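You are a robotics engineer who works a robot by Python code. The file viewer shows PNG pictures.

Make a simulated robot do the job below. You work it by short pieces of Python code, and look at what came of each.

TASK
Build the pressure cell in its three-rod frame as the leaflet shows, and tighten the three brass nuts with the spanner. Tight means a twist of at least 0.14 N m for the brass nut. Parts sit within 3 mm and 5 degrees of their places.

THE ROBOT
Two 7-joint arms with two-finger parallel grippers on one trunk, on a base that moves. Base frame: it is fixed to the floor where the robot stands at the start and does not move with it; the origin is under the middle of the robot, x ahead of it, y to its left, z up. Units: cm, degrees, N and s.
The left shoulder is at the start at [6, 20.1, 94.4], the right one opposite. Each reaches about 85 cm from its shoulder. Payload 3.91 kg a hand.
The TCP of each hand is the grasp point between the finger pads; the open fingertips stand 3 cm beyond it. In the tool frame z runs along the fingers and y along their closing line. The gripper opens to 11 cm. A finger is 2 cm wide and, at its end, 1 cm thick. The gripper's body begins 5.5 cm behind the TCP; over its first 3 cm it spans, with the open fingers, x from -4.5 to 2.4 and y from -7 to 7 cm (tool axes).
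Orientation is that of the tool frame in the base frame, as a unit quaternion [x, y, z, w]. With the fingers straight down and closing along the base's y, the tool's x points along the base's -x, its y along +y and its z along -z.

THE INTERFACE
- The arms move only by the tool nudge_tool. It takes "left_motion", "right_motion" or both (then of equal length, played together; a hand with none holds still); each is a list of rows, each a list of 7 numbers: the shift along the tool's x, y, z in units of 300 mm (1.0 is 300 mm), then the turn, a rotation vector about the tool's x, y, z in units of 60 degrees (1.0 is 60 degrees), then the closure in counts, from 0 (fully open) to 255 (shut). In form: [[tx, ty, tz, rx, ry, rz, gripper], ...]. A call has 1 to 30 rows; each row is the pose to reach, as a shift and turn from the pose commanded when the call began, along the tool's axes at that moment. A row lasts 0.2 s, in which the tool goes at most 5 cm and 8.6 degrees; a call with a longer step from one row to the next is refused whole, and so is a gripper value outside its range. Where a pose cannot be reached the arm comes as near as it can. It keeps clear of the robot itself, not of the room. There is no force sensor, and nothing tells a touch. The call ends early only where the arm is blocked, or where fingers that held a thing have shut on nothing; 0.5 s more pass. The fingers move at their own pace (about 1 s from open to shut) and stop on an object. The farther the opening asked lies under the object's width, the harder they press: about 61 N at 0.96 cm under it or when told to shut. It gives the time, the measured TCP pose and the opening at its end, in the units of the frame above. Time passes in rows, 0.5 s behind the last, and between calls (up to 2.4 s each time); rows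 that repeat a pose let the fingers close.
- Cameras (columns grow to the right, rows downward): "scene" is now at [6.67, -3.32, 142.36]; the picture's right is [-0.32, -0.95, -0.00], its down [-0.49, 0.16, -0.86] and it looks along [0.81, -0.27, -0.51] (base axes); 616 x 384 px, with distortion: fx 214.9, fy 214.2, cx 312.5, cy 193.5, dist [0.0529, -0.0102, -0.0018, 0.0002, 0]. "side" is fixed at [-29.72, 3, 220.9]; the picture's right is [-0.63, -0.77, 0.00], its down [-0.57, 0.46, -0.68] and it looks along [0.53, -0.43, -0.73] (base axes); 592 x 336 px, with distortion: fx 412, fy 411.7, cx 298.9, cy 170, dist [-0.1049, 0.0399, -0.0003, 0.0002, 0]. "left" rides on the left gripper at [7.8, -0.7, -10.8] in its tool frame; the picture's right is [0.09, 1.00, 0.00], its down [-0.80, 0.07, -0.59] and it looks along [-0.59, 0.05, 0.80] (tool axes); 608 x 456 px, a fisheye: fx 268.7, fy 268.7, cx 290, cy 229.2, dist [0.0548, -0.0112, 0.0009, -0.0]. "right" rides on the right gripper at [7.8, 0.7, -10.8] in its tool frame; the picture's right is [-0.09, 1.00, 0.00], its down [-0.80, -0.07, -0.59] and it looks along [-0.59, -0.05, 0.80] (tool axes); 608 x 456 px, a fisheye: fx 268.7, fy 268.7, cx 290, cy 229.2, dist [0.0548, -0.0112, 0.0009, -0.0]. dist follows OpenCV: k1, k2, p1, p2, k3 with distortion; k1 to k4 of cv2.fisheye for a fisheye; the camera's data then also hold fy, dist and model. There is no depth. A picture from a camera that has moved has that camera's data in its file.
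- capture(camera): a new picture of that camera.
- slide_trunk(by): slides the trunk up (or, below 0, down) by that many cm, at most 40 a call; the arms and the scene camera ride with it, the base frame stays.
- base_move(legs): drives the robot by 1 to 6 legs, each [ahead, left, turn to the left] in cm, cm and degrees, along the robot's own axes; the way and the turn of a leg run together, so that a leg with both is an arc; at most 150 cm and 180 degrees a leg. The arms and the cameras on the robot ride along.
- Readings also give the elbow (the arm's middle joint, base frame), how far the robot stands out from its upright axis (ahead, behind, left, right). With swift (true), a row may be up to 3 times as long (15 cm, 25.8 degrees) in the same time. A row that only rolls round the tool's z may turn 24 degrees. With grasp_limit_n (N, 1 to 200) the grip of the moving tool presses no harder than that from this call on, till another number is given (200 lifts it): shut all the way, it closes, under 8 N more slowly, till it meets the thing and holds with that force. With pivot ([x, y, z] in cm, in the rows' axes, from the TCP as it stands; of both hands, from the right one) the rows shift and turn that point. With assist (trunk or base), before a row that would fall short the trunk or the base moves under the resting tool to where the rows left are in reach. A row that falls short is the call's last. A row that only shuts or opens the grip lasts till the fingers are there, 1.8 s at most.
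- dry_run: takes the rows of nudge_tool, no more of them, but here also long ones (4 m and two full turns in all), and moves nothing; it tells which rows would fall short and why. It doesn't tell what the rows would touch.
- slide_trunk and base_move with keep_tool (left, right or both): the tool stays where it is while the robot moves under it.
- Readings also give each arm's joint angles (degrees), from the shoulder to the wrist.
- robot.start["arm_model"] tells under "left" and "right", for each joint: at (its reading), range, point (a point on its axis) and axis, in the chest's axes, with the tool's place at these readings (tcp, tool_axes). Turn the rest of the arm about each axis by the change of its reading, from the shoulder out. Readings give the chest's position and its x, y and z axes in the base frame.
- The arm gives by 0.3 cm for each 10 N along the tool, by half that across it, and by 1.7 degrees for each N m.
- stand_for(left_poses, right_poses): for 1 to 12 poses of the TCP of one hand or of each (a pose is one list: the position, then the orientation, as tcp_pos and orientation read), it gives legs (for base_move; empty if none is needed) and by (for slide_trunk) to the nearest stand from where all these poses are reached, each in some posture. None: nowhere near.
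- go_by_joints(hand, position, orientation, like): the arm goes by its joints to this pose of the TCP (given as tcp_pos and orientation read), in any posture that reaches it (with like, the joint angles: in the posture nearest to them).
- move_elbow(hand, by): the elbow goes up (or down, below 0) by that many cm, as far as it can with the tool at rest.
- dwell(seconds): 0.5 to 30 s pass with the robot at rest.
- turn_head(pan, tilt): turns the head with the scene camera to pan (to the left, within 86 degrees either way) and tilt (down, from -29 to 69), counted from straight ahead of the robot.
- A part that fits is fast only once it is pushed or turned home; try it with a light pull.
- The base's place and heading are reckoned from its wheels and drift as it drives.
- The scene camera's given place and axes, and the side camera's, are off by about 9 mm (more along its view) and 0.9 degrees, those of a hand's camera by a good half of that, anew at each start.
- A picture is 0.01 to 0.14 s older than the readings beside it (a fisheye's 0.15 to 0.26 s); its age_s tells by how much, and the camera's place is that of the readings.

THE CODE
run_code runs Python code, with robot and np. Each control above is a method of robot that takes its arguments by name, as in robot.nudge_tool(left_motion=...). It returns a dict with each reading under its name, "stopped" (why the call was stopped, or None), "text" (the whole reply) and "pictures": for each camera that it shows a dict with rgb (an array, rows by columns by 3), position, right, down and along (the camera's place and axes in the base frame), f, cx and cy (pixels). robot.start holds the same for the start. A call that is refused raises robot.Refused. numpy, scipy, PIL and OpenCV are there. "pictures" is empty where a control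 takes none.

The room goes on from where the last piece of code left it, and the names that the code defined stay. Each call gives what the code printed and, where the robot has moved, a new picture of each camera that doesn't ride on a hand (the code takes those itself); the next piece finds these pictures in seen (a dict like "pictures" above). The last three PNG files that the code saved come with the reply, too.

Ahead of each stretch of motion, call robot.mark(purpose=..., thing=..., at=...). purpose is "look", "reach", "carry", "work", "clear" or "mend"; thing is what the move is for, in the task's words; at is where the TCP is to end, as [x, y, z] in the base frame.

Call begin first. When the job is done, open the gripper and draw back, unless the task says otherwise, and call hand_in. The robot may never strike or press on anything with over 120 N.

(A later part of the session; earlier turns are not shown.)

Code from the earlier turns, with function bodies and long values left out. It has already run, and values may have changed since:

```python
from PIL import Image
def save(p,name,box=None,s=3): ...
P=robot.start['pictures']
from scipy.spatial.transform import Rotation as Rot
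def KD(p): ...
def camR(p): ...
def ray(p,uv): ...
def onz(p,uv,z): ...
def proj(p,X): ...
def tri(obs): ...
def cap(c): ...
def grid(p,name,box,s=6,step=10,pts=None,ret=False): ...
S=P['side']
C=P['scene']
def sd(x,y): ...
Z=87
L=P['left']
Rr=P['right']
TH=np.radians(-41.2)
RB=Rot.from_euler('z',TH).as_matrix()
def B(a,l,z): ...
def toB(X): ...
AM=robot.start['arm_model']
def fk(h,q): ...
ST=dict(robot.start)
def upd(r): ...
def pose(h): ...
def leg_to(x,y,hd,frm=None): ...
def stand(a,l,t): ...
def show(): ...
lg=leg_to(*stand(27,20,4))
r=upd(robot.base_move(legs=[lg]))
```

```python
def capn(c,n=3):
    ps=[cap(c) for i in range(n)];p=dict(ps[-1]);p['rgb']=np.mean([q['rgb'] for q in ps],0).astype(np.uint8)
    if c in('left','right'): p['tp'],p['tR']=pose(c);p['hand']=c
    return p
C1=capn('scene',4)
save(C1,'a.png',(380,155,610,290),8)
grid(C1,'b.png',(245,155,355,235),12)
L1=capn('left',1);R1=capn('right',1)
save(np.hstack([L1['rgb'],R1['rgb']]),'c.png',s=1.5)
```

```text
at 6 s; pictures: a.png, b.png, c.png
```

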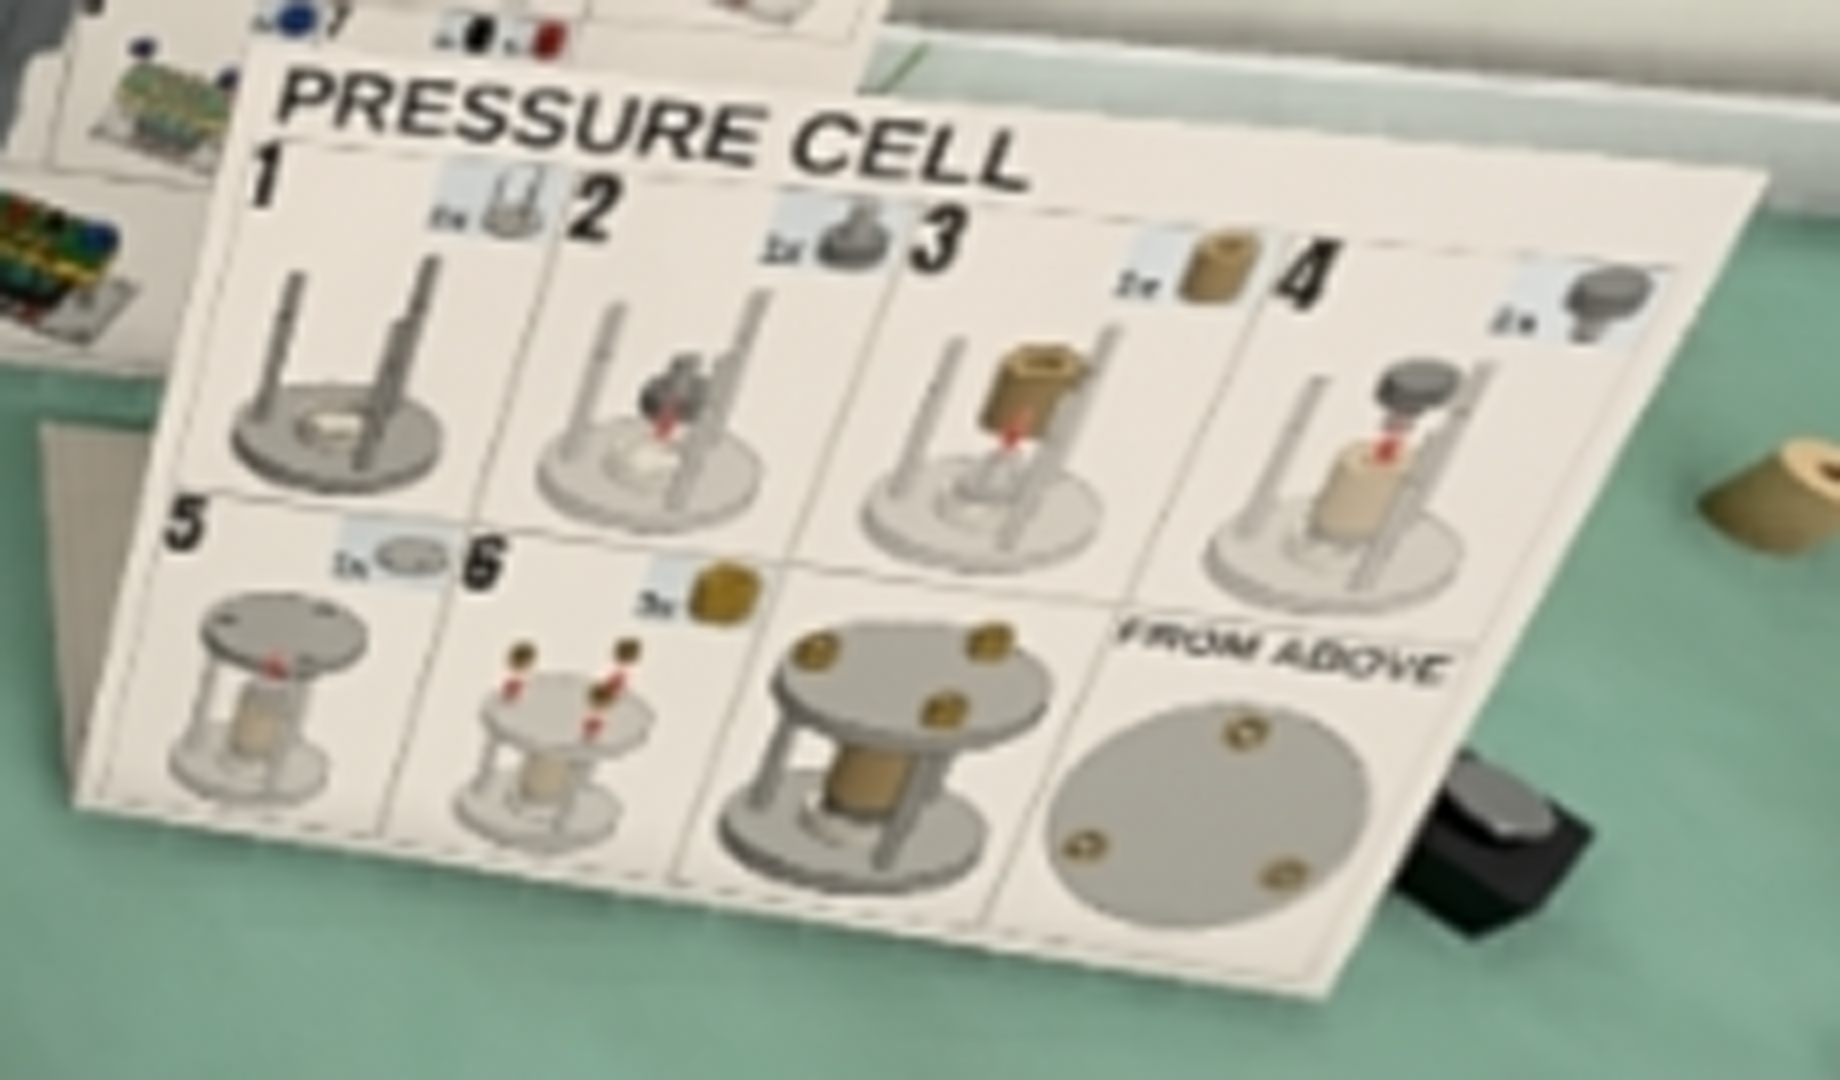

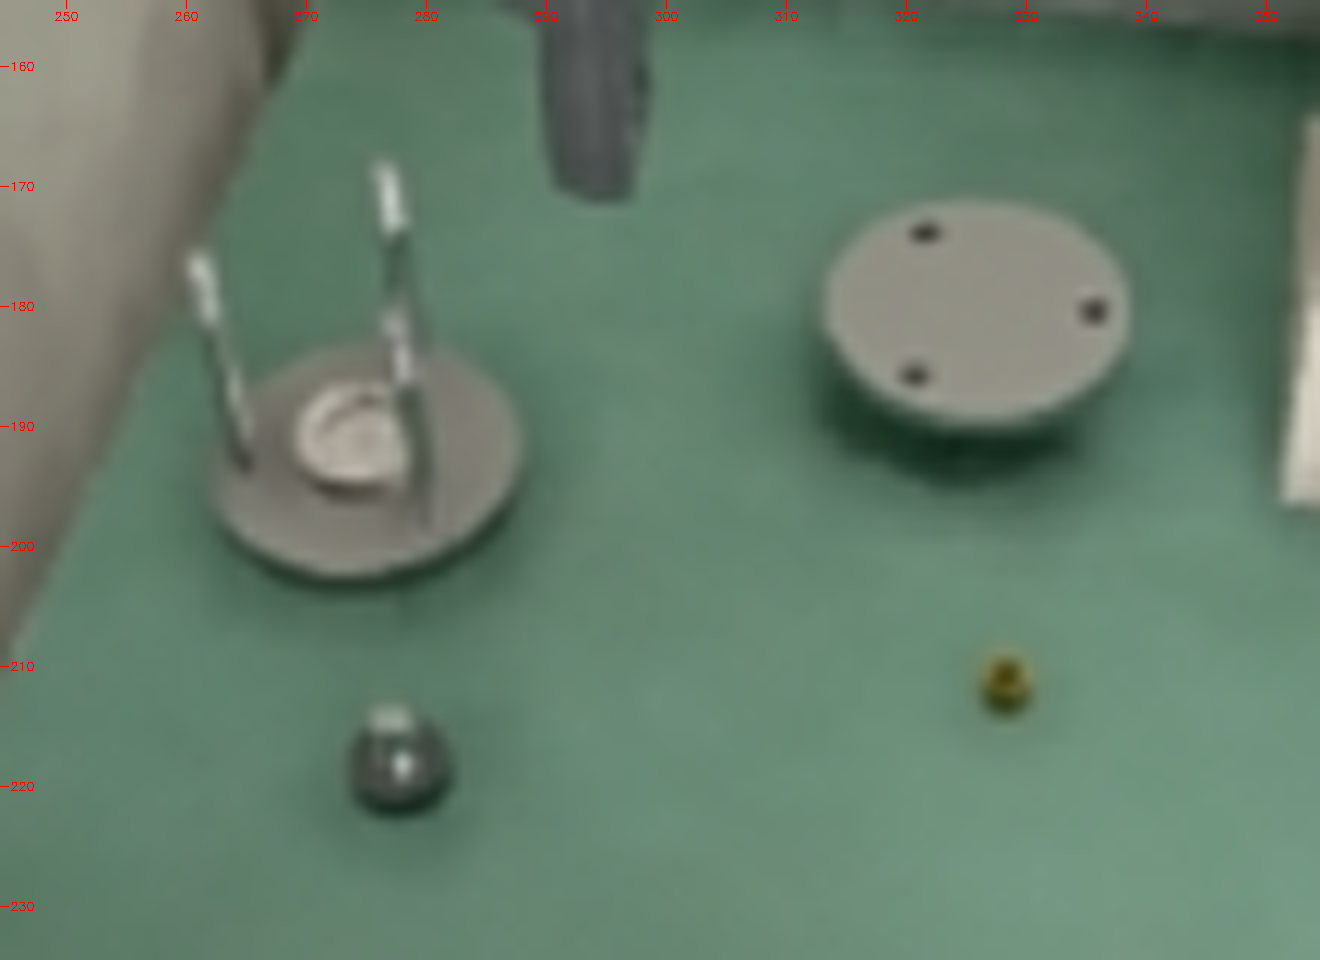

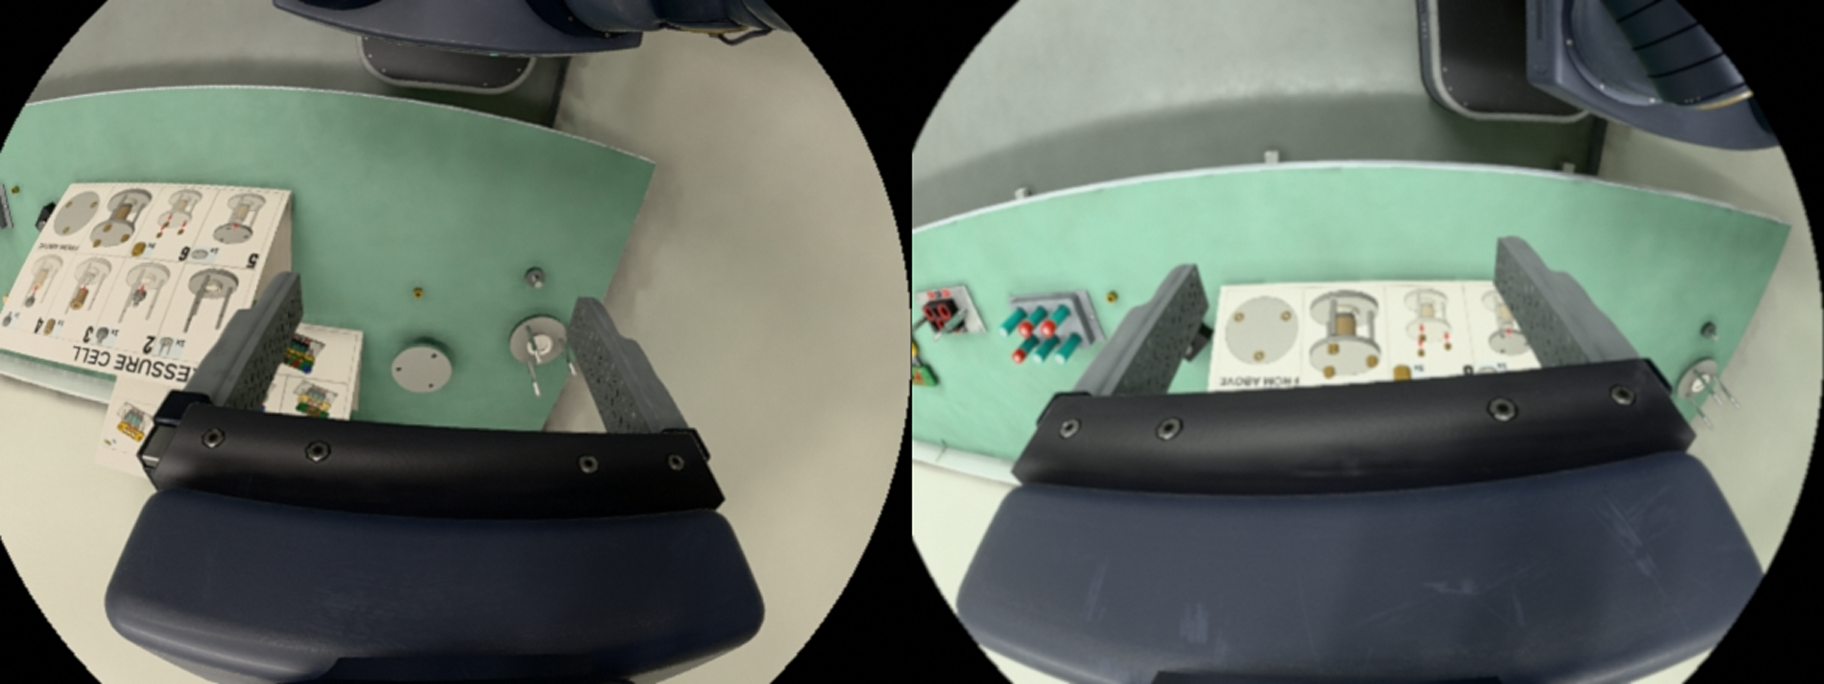

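```python
L1=capn('left',4);R1=capn('right',4)
grid(L1,'a.png',(250,170,400,275),9)
grid(R1,'b.png',(495,205,570,295),10)
```

```text
at 6 s; pictures: a.png, b.png
```

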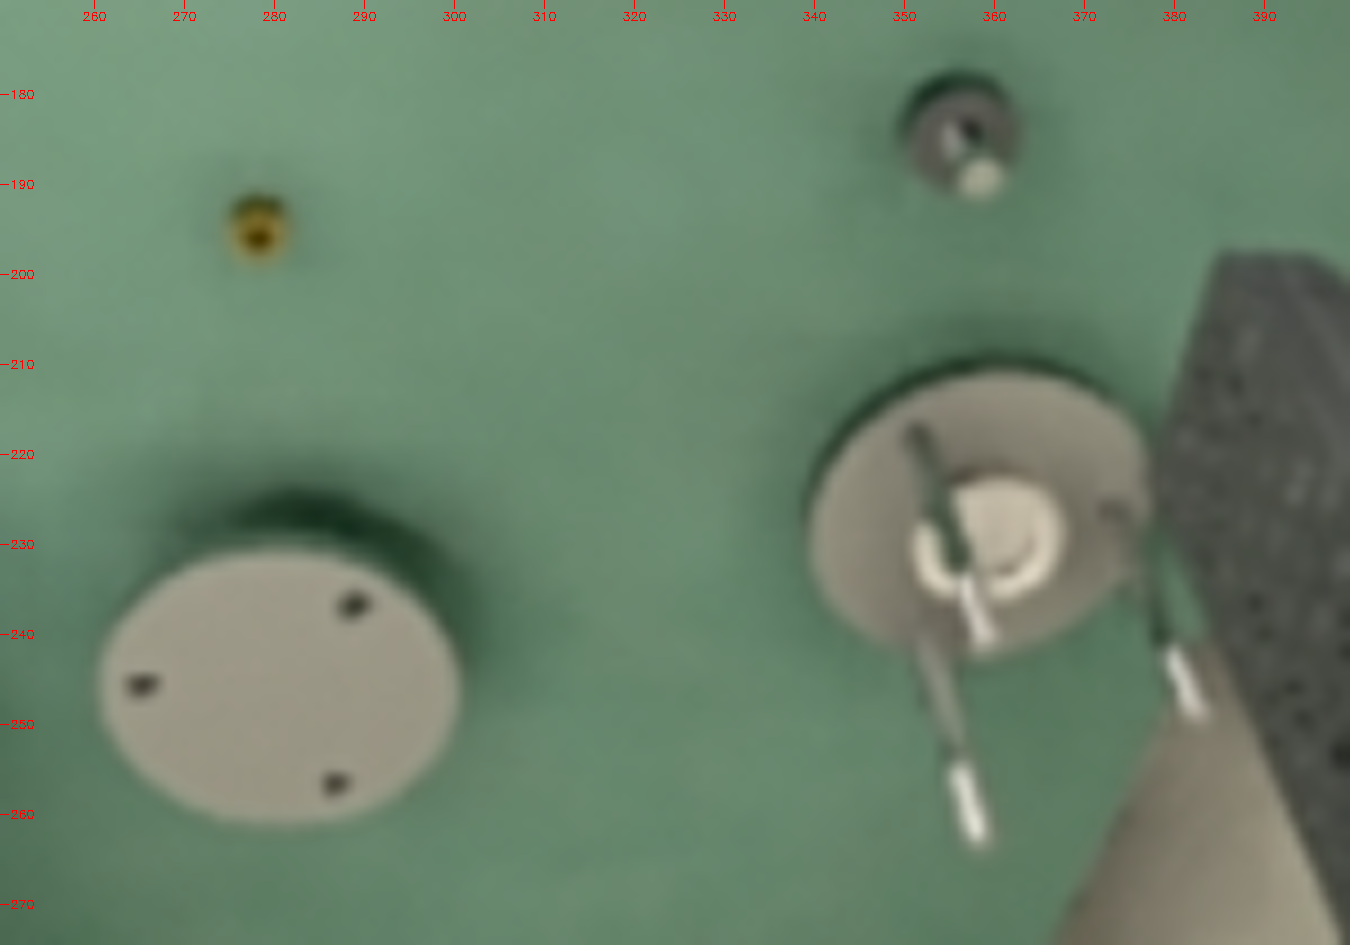

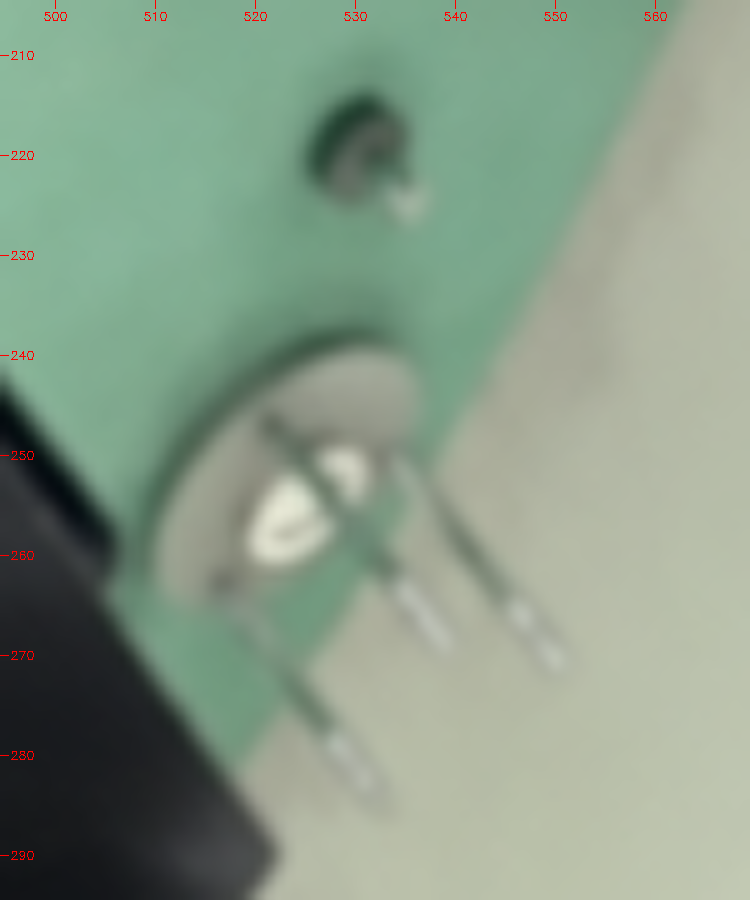

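```python
for n,a,b,c in [('rodA top',(359.2,241.3),(539.3,269),(276.8,180)),('rodB top',(382.8,249.5),(550.8,271.5),(260.7,175.8)),('rodC top',(358.5,263.5),(532.3,284.5),(276.4,168)),
 ('A thr',(356.5,233.5),(533.8,262.5),(278.3,186.5)),('C thr',(356,254.5),(527.5,277.5),(277.5,174)),
 ('A bot',(351.3,217.5),(521.3,246.5),(280,198)),('B bot',(373,226),(533,249.5),(265,193.5)),('C bot',(351.5,239),(516.5,262.5),(280,184.5)),
 ('cup',(359.3,229.5),(525.3,255),(274.5,190.7)),('pin top',(358.5,189.3),(535,224.7),(277,214.3)),('disc',(356.3,185),(530.8,220),(277.7,217.5))]:
    X,e=tri([(L1,a),(R1,b)]);X2,e2=tri([(L1,a),(R1,b),(C1,c)]);print(n,toB(X),e,toB(X2),e2)
print(toB(tri([(L1,(437,109)),(R1,(585.5,151))])[0]))
```

```text
rodA top [81.51 40.34 96.61] [array([ 1.7, -4.4]), array([-1. ,  3.7])] [82.52 41.5  96.25] [array([ 4.9, -1.1]), array([-0.9,  5.1]), array([1.8, 3.2])]
rodB top [82.63 46.29 97.01] [array([ 1.6, -4.1]), array([-0.9,  3.4])] [83.67 47.66 96.49] [array([ 4.7, -1.3]), array([-1.1,  4.3]), array([1.8, 2.6])]
rodC top [87.73 42.32 96.57] [array([ 1.7, -4.4]), array([-0.9,  3.7])] [88.82 43.5  96.18] [array([ 4.5, -1.6]), array([-1. ,  4.9]), array([1.6, 2.7])]
A thr [81.48 40.23 94.02] [array([ 1.6, -4. ]), array([-0.9,  3.4])] [82.35 41.29 93.58] [array([ 4.4, -1.4]), array([-0.9,  4.4]), array([1.7, 2.4])]
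C thr [87.44 42.11 93.96] [array([ 1.5, -3.9]), array([-0.9,  3.4])] [88.53 43.31 93.5 ] [array([ 4.4, -1.2]), array([-0.9,  4.5]), array([1.7, 2.6])]
A bot [81.46 40.31 87.54] [array([ 1.6, -4.1]), array([-1. ,  3.6])] [82.36 41.4  87.04] [array([ 4.3, -1.5]), array([-0.9,  4.7]), array([1.7, 2.5])]
B bot [82.77 46.47 87.72] [array([ 1.7, -4.1]), array([-1. ,  3.5])] [83.72 47.73 87.1 ] [array([ 4.3, -1.7]), array([-1. ,  4.4]), array([1.6, 2.2])]
C bot [87.59 42.26 87.71] [array([ 1.6, -4.1]), array([-0.9,  3.6])] [88.56 43.19 87.46] [array([ 3.7, -1.2]), array([-0.8,  5.2]), array([1.2, 3.1])]
cup [83.88 42.95 88.56] [array([ 1.6, -4. ]), array([-1. ,  3.5])] [84.87 44.14 88.01] [array([ 4.3, -1.4]), array([-0.9,  4.5]), array([1.7, 2.5])]
pin top [73.12 39.26 88.81] [array([ 1.9, -4.7]), array([-1.3,  4. ])] [73.76 40.07 88.52] [array([ 4.2, -2.1]), array([-1.1,  5.3]), array([1.4, 2.6])]
disc [73.   39.13 86.94] [array([ 1.9, -4.7]), array([-1.3,  4.1])] [73.68 40.   86.61] [array([ 4.3, -2.1]), array([-1.1,  5.5]), array([1.5, 2.8])]
[51.86 52.48 85.53]
at 6 s; pictures: none, as the robot has not moved
```

```python
from scipy.spatial.transform import Slerp
def RD(yaw,tilt=0,roll=0):
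    return RB@Rot.from_euler('z',yaw,degrees=True).as_matrix()@Rot.from_euler('y',-tilt,degrees=True).as_matrix()@Rot.from_euler('x',roll,degrees=True).as_matrix()@np.diag([-1.,1,-1])
def cnt(w): return float(np.clip(255*(1-w/11),0,255))
CMD={};GR={'left':11.,'right':11.}
def sync(h=None):
    for k in ([h] if h else ['left','right']): CMD[k]=pose(k)
sync()
def plan(h,wps,v=3.5,w=7.5,smooth=True,ease=True,n=None):
    # wps: (pos base or None, R or None, width or None)
    p0,R0=CMD[h];ps=[p0];Rs=[R0];gs=[GR[h]]
    for p,R,g in wps:
        ps.append(ps[-1] if p is None else np.array(p,float));Rs.append(Rs[-1] if R is None else R);gs.append(gs[-1] if g is None else g)
    d=[max(np.linalg.norm(ps[i+1]-ps[i])/v,np.degrees(Rot.from_matrix(Rs[i].T@Rs[i+1]).magnitude())/w,1e-3) for i in range(len(wps))]
    s=np.r_[0,np.cumsum(d)];N=n or max(1,int(np.ceil(s[-1]+(1.3 if ease and s[-1]>2 else 0))))
    wt=np.ones(N)
    if ease and N>=4: wt[0]=.6;wt[-1]=.4;wt[-2]=.75
    t=np.clip(np.cumsum(wt)/wt.sum()*s[-1],0,s[-1])
    sl=Slerp(s,Rot.from_matrix(np.array(Rs)));ps=np.array(ps)
    f=lambda t:np.array([np.interp(t,s,ps[:,k]) for k in range(3)]).T
    out=[]
    for ti in t:
        r=min(.7,ti,s[-1]-ti) if smooth else 0
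        out.append((f(np.linspace(ti-r,ti+r,7)).mean(0),sl(ti).as_matrix(),float(np.interp(ti,s,gs))))
    return out
def rows(h,path):
    p0,R0=CMD[h];out=[];prev=np.zeros(3)
    for p,R,g in path:
        rv=Rot.from_matrix(R0.T@R).as_rotvec();a=np.linalg.norm(rv)
        if a>1e-6: rv=min([rv,rv*(a-2*np.pi)/a],key=lambda x:np.linalg.norm(x-prev))
        prev=rv
        out.append([float(x) for x in list(R0.T@(p-p0)/30)+list(np.degrees(rv)/60)+[cnt(g)]])
    return out
def err(h):
    p,R=pose(h);return toB(p-CMD[h][0]),toB(np.degrees(Rot.from_matrix(R@CMD[h][1].T).as_rotvec()))
def run(paths,quiet=False,**kw):
    N=max(len(p) for p in paths.values())
    paths={h:p+[p[-1]]*(N-len(p)) for h,p in paths.items()}
    for i in range(0,N,30):
        r=upd(robot.nudge_tool(**{h+'_motion':rows(h,p[i:i+30]) for h,p in paths.items()},**kw))
        for h,p in paths.items():
            q=p[i:i+30][-1];CMD[h]=(q[0],q[1]);GR[h]=q[2]
        if r.get('stopped'):
            print(r['text'])
            for h in paths: print('err',err(h));sync(h)
            raise RuntimeError('stopped')
    ex=[k for k in r if k not in robot.start]
    if ex: print({k:r[k] for k in ex})
    if not quiet:
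        for h in paths: print(h,'at',toB(pose(h)[0]),'err',*err(h),'w',ST[h+'_width'],'elb',toB(ST[h+'_elbow']),'q',ST[h+'_joint angles'])
    return r
def go(h,wps,v=3.5,w=7.5,smooth=True,**kw): return run({h:plan(h,wps,v,w,smooth)},**kw)
def dry(h,wps):
    r=robot.dry_run(**{h+'_motion':rows(h,plan(h,wps,n=24))});print(r['text'])
dry('left',[(B(72,39,108),RD(-11),3.5),(B(73,39,91),None,None),(B(73,39,103),None,None),(B(84,43,103),None,None),(B(84,43,92),None,None)])
robot.mark(purpose='reach',thing='lower piston',at=B(73,39,90.5).tolist())
r=go('left',[(B(72,39,108),RD(-11),3.5)]);print(r['text'],r['pictures'].keys())
L2=capn('left',4);save(L2,'a.png',s=2.5)
```

```text
every row is in reach
{"left joints allow a turn about the tool's z of": [190.0, -230.0]}
left at [ 71.92  39.04 108.06] err [-0.08  0.04  0.06] [-0.   -0.   -0.11] w 3.51 elb [ 42.01  46.15 135.49] q [-29.3, 23.0, -16.3, 86.5, -13.5, 76.5, 2.0]
time_s: 8.7
left_tcp_pos: [79.83, -18.0, 108.06]
left_orientation: [0.441, 0.898, 0.0, 0.0]
left_width: 3.51
left_joint angles: [-29.3, 23.0, -16.3, 86.5, -13.5, 76.5, 2.0]
left_elbow: [62.01, 7.05, 135.49]
right_tcp_pos: [21.31, -50.24, 120.26]
right_orientation: [0.313, 0.95, 0.0, -0.001]
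right_width: 10.98
right_joint angles: [52.9, -21.2, 6.7, 89.8, -11.4, 96.4, -49.2]
right_elbow: [19.19, -19.37, 137.55]
left joints allow a turn about the tool's z of: [190.0, -230.0]
trunk travel left (down, up): [-48.8, 10.2]
robot x, y, heading: [33.08, -2.72, -36.4]
stands out: [51.3, 28.7, 31.1, 52.3]
chest position: [33.25, -2.67, 104.3]
chest axes: [[0.8033, -0.5956, -0.001], [0.5956, 0.8033, 0.0004], [0.0006, -0.0009, 1.0]]
head pan, tilt: [4.9, 48.0] dict_keys([])
at 9 s; pictures: scene, side, a.png
```

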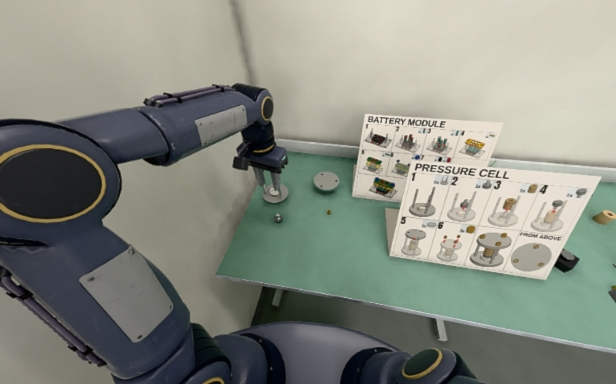

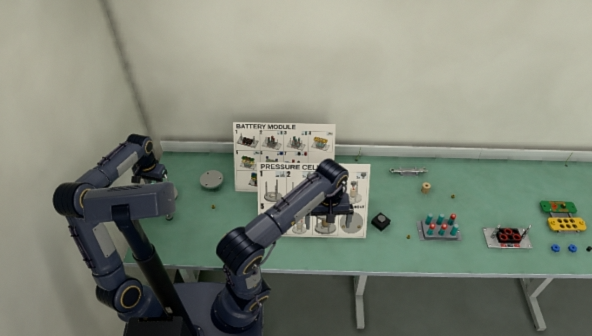

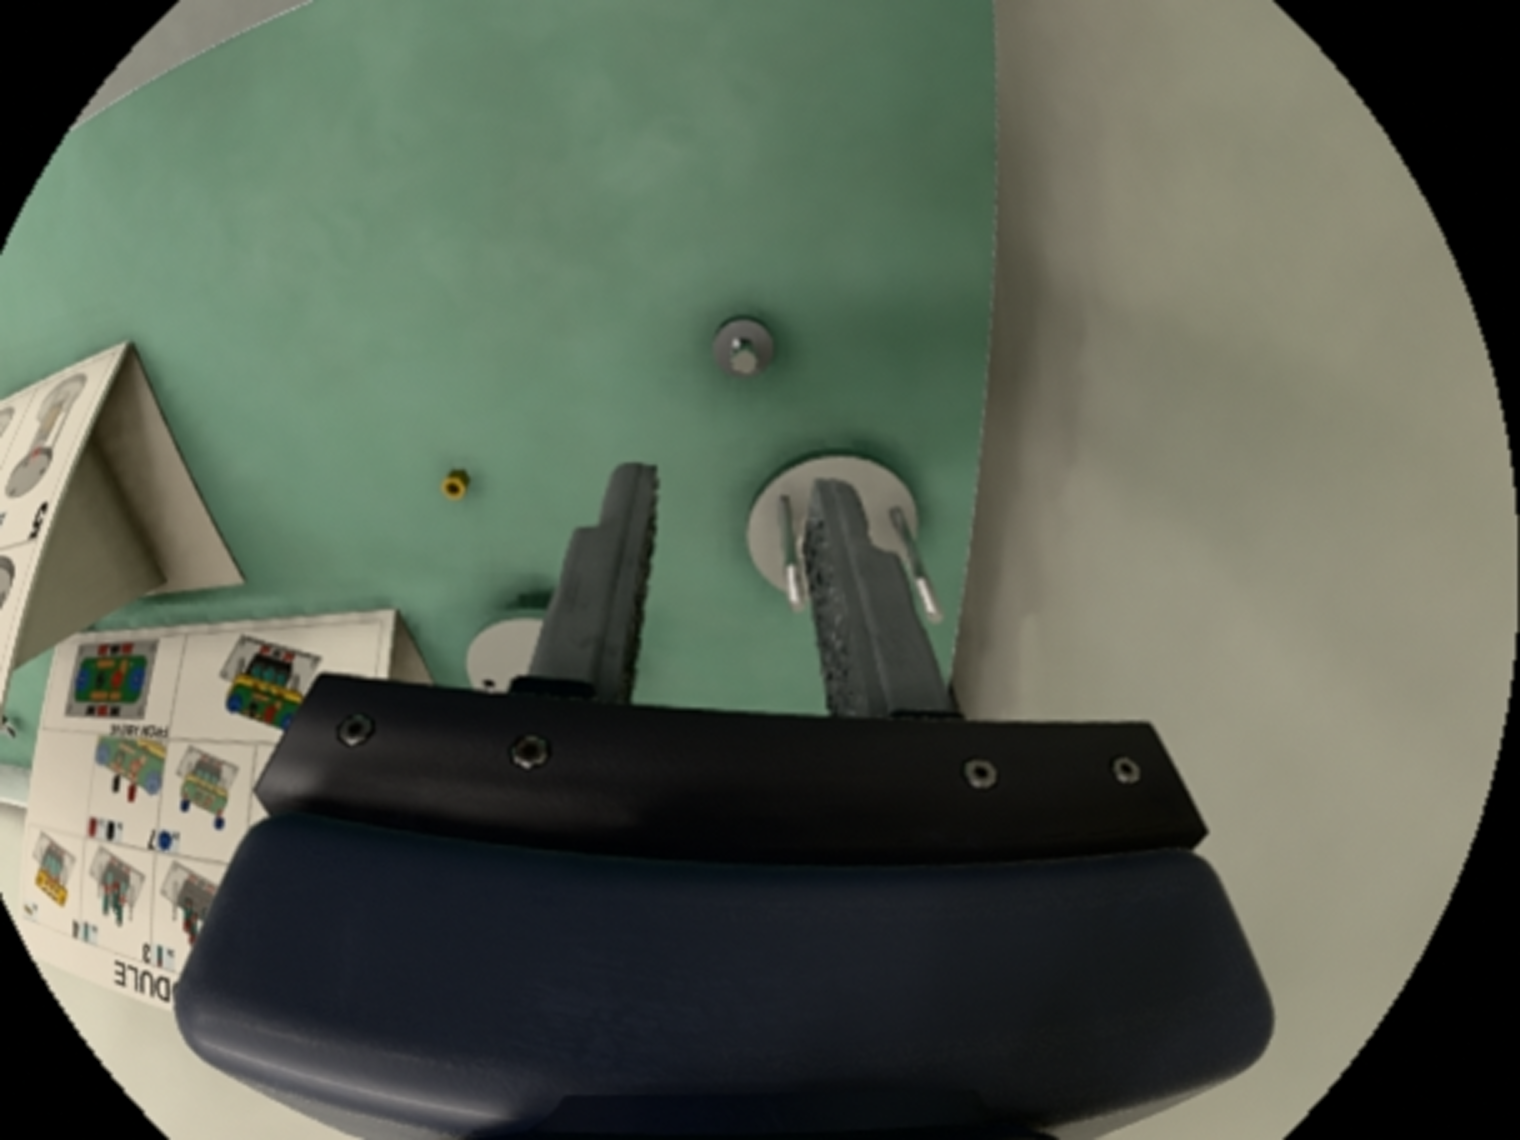

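```python
L2['cmd']=CMD['left']
_capn=capn
def capn(c,n=4):
    p=_capn(c,n)
    if c in CMD: p['cmd']=CMD[c];p['w']=ST[c+'_width'];p['q']=ST[c+'_joint angles']
    return p
r=go('left',[(B(73,39,95),None,3.0)])
L3=capn('left',4);save(L3,'a.png',s=2.5)
grid(L2,'b.png',(160,110,400,290),7)
for p in (L1,L2,L3,R1): print(p['tR'].T@(p['position']-p['tp']),(p['tR'].T@camR(p)).T.round(4).tolist())
```

```text
{"left joints allow a turn about the tool's z of": [200.0, -230.0]}
left at [72.79 39.17 95.04] err [-0.21  0.17  0.04] [ 0.02  0.36 -0.11] w 3.09 elb [ 47.67  44.29 133.24] q [-23.3, 33.3, -16.4, 96.6, -13.2, 55.5, 1.4]
[  7.78  -0.66 -10.87] [[0.0885, 0.9961, 0.0037], [-0.801, 0.0733, -0.594], [-0.5919, 0.0496, 0.8045]]
[  7.93  -0.66 -10.7 ] [[0.0877, 0.9962, 0.0007], [-0.8001, 0.0708, -0.5957], [-0.5935, 0.0518, 0.8032]]
[  7.87  -0.8  -10.81] [[0.0886, 0.996, -0.0004], [-0.8012, 0.0711, -0.5941], [-0.5918, 0.053, 0.8044]]
[  7.85   0.68 -10.89] [[-0.0907, 0.9959, -0.0026], [-0.7995, -0.0745, -0.596], [-0.5936, -0.0519, 0.803]]
at 10 s; pictures: scene, side, a.png, b.png
```

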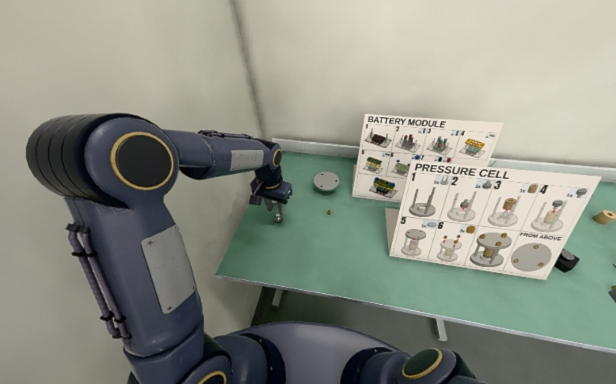

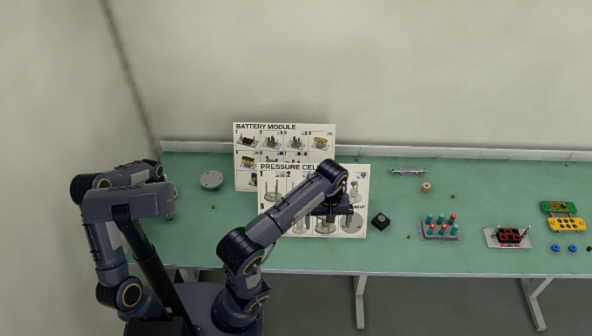

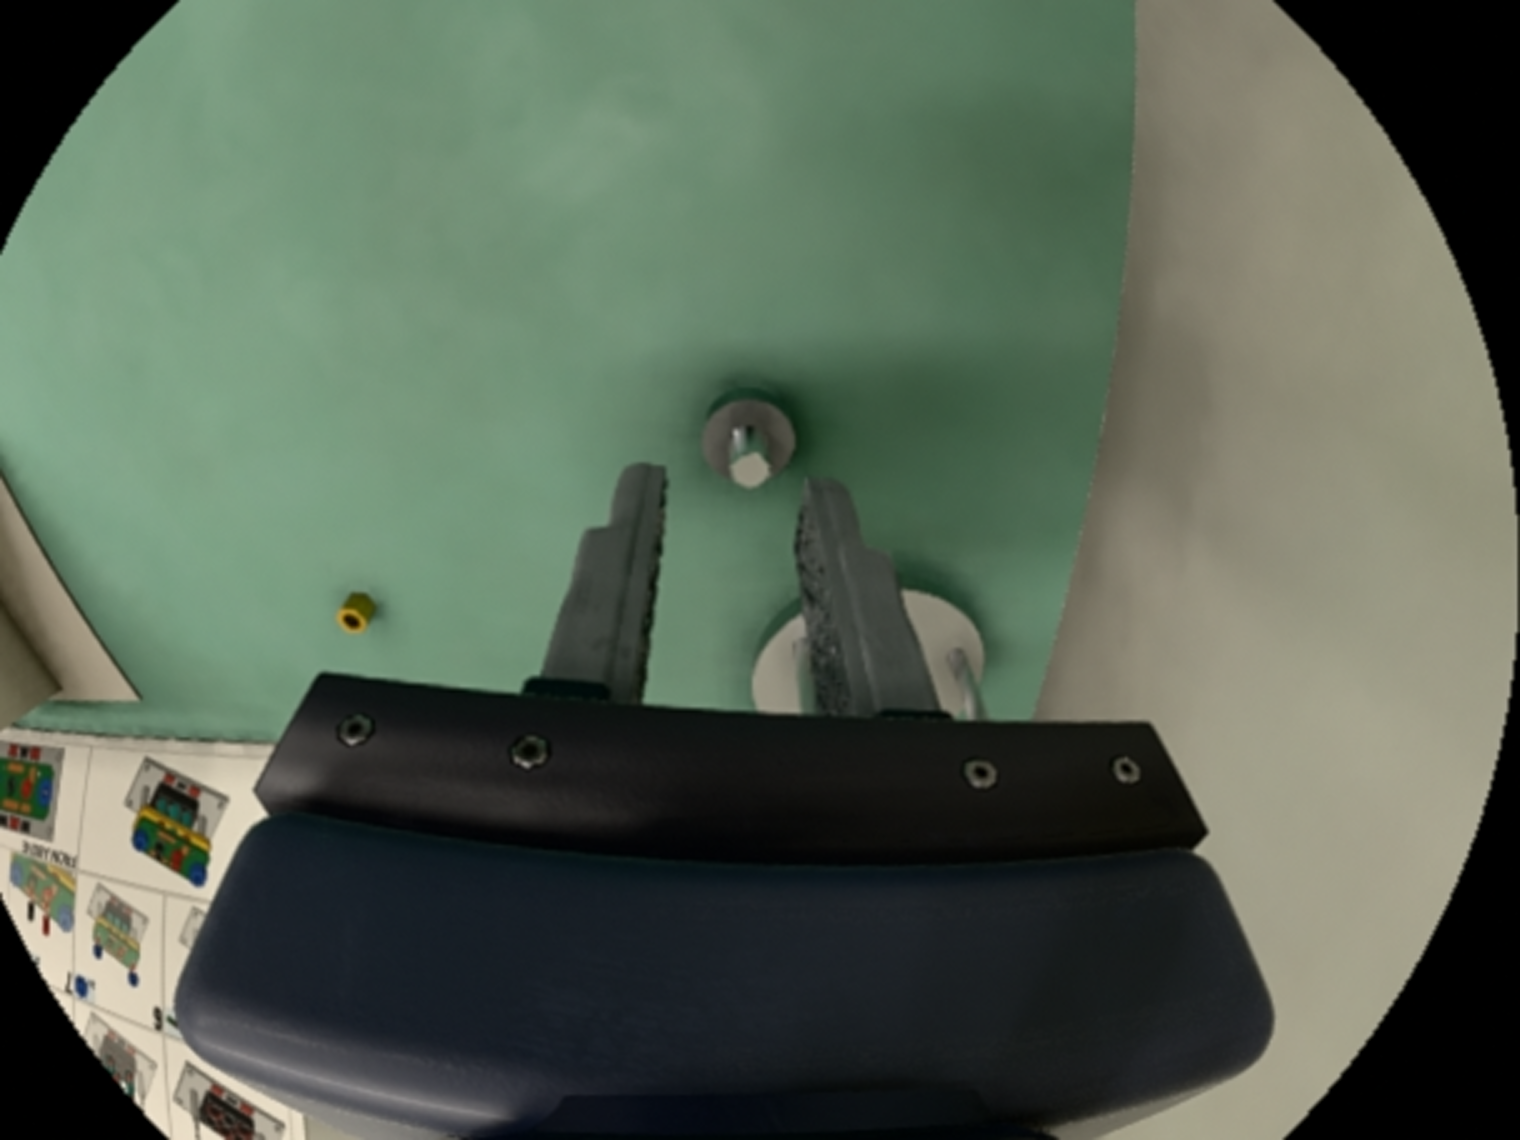

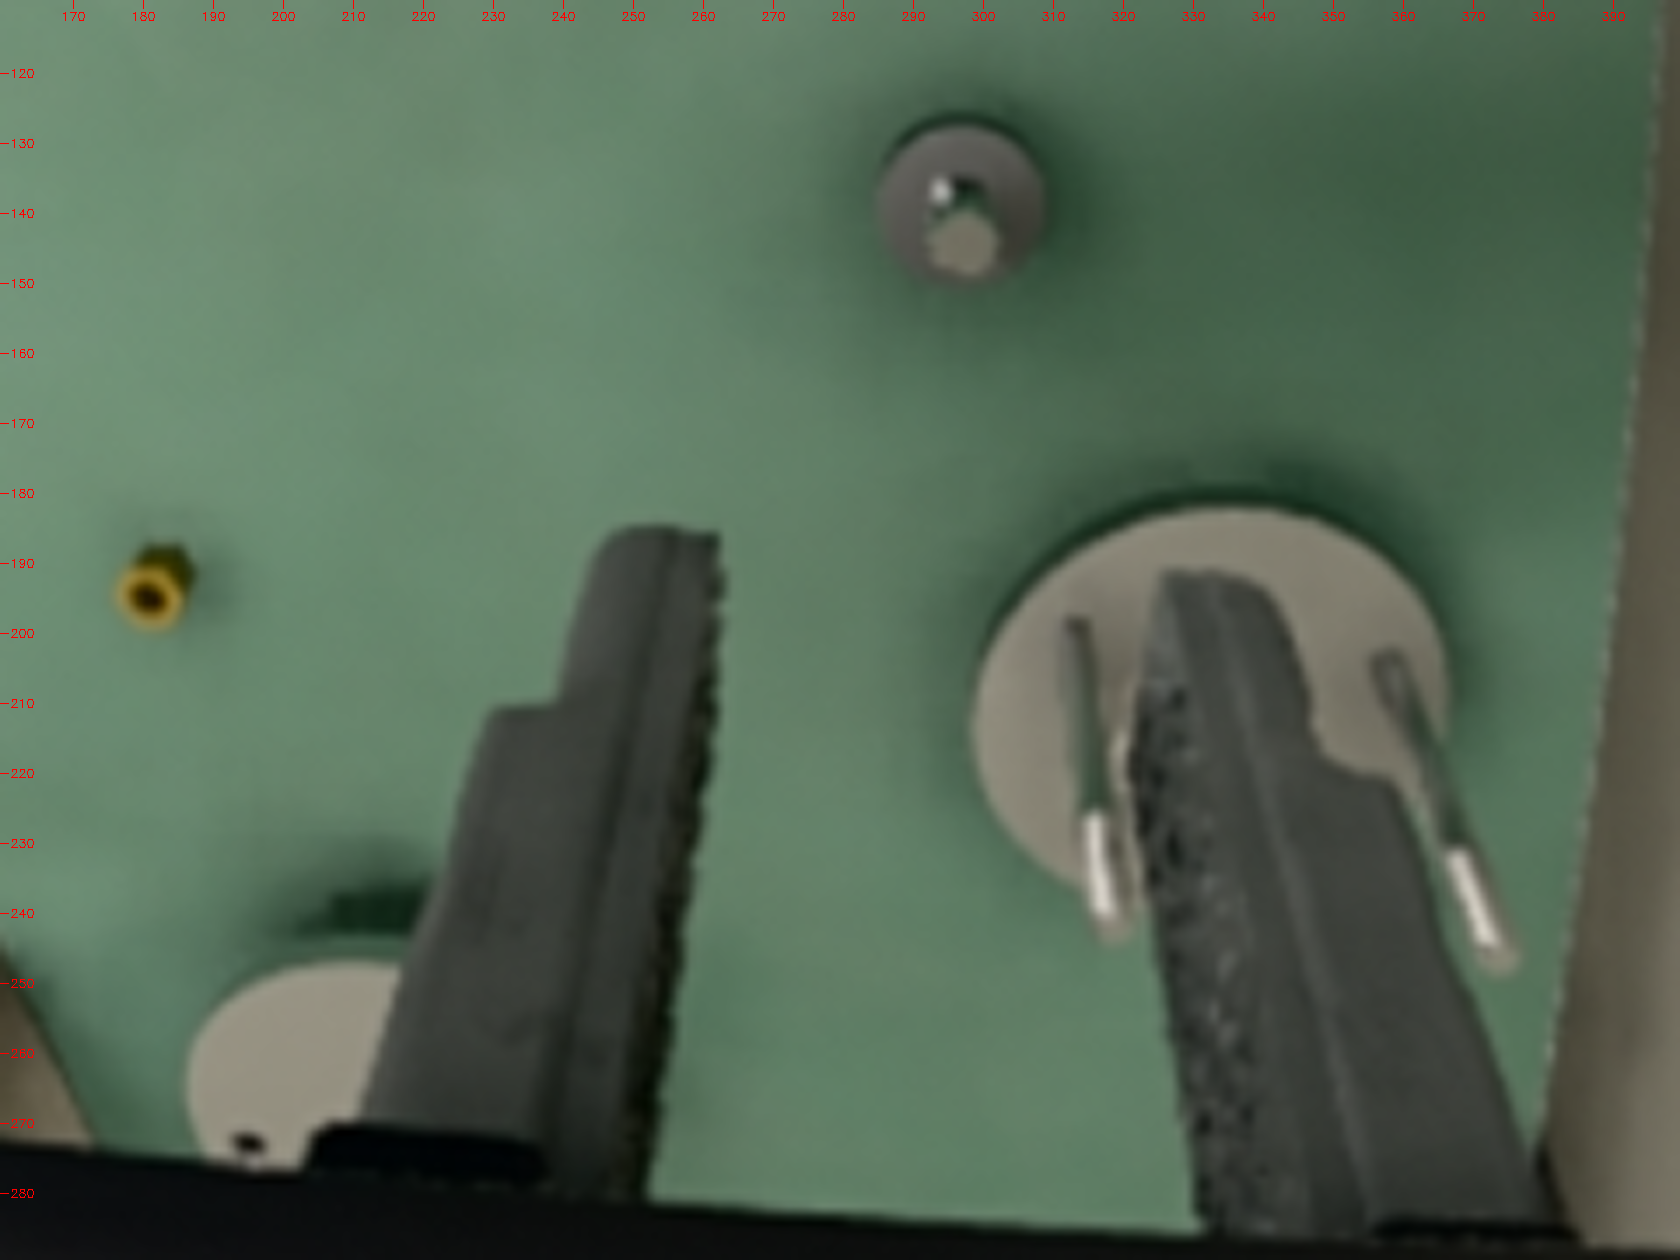

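```python
def multi(items,name,s=10,step=10):
    ims=[grid(it[0],None,it[1],s,step,it[2] if len(it)>2 else None,True) for it in items];H=max(i.shape[0] for i in ims)
    Image.fromarray(np.hstack([np.pad(i,((0,H-i.shape[0]),(0,4),(0,0))) for i in ims])).save(name)
def bright(p,g=.7):
    q=dict(p);q['rgb']=(255*(p['rgb']/255.)**g).astype(np.uint8);return q
multi([(bright(L1),(155,170,215,230)),(bright(P['left']),(370,185,430,245)),(bright(L1),(370,185,430,245))],'a.png')
multi([(bright(L3),(225,145,365,235))],'b.png',12)
multi([(bright(L3),(125,225,165,265)),(bright(L3),(290,225,405,295))],'c.png',12)
def nominal(h):
    s=1 if h=='left' else -1
    M=np.array([[.0883*s,.9961,0],[-.8007,.071*s,-.5948],[-.5925,.0525*s,.8039]]).T
    return np.array([7.84,-.7*s,-10.8]),Rot.from_matrix(M).as_matrix()
def toolfromcam(p):
    t,R=nominal(p['hand']);Rt=Rot.from_matrix(camR(p)).as_matrix()@R.T;return p['position']-Rt@t,Rt
for p in (L2,L3):
    t,R=toolfromcam(p);print(toB(t-p['cmd'][0]),toB(np.degrees(Rot.from_matrix(R@p['cmd'][1].T).as_rotvec())))
for i in range(3):
    r=robot.capture(camera='left');p=r['pictures']['left'];print(p['position'],p['along'].tolist(),r.get('left_tcp_pos'),r.get('time_s'))
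```

```text
[-0.15  0.08 -0.03] [-0.04 -0.06 -0.14]
[-0.26  0.09  0.04] [ 0.05  0.41 -0.09]
[ 75.18 -12.79 105.9 ] [0.4001, -0.4323, -0.8081] None None
[ 75.18 -12.79 105.9 ] [0.4001, -0.4323, -0.8081] None None
[ 75.18 -12.79 105.9 ] [0.4001, -0.4323, -0.8081] None None
at 10 s; pictures: a.png, b.png, c.png
```

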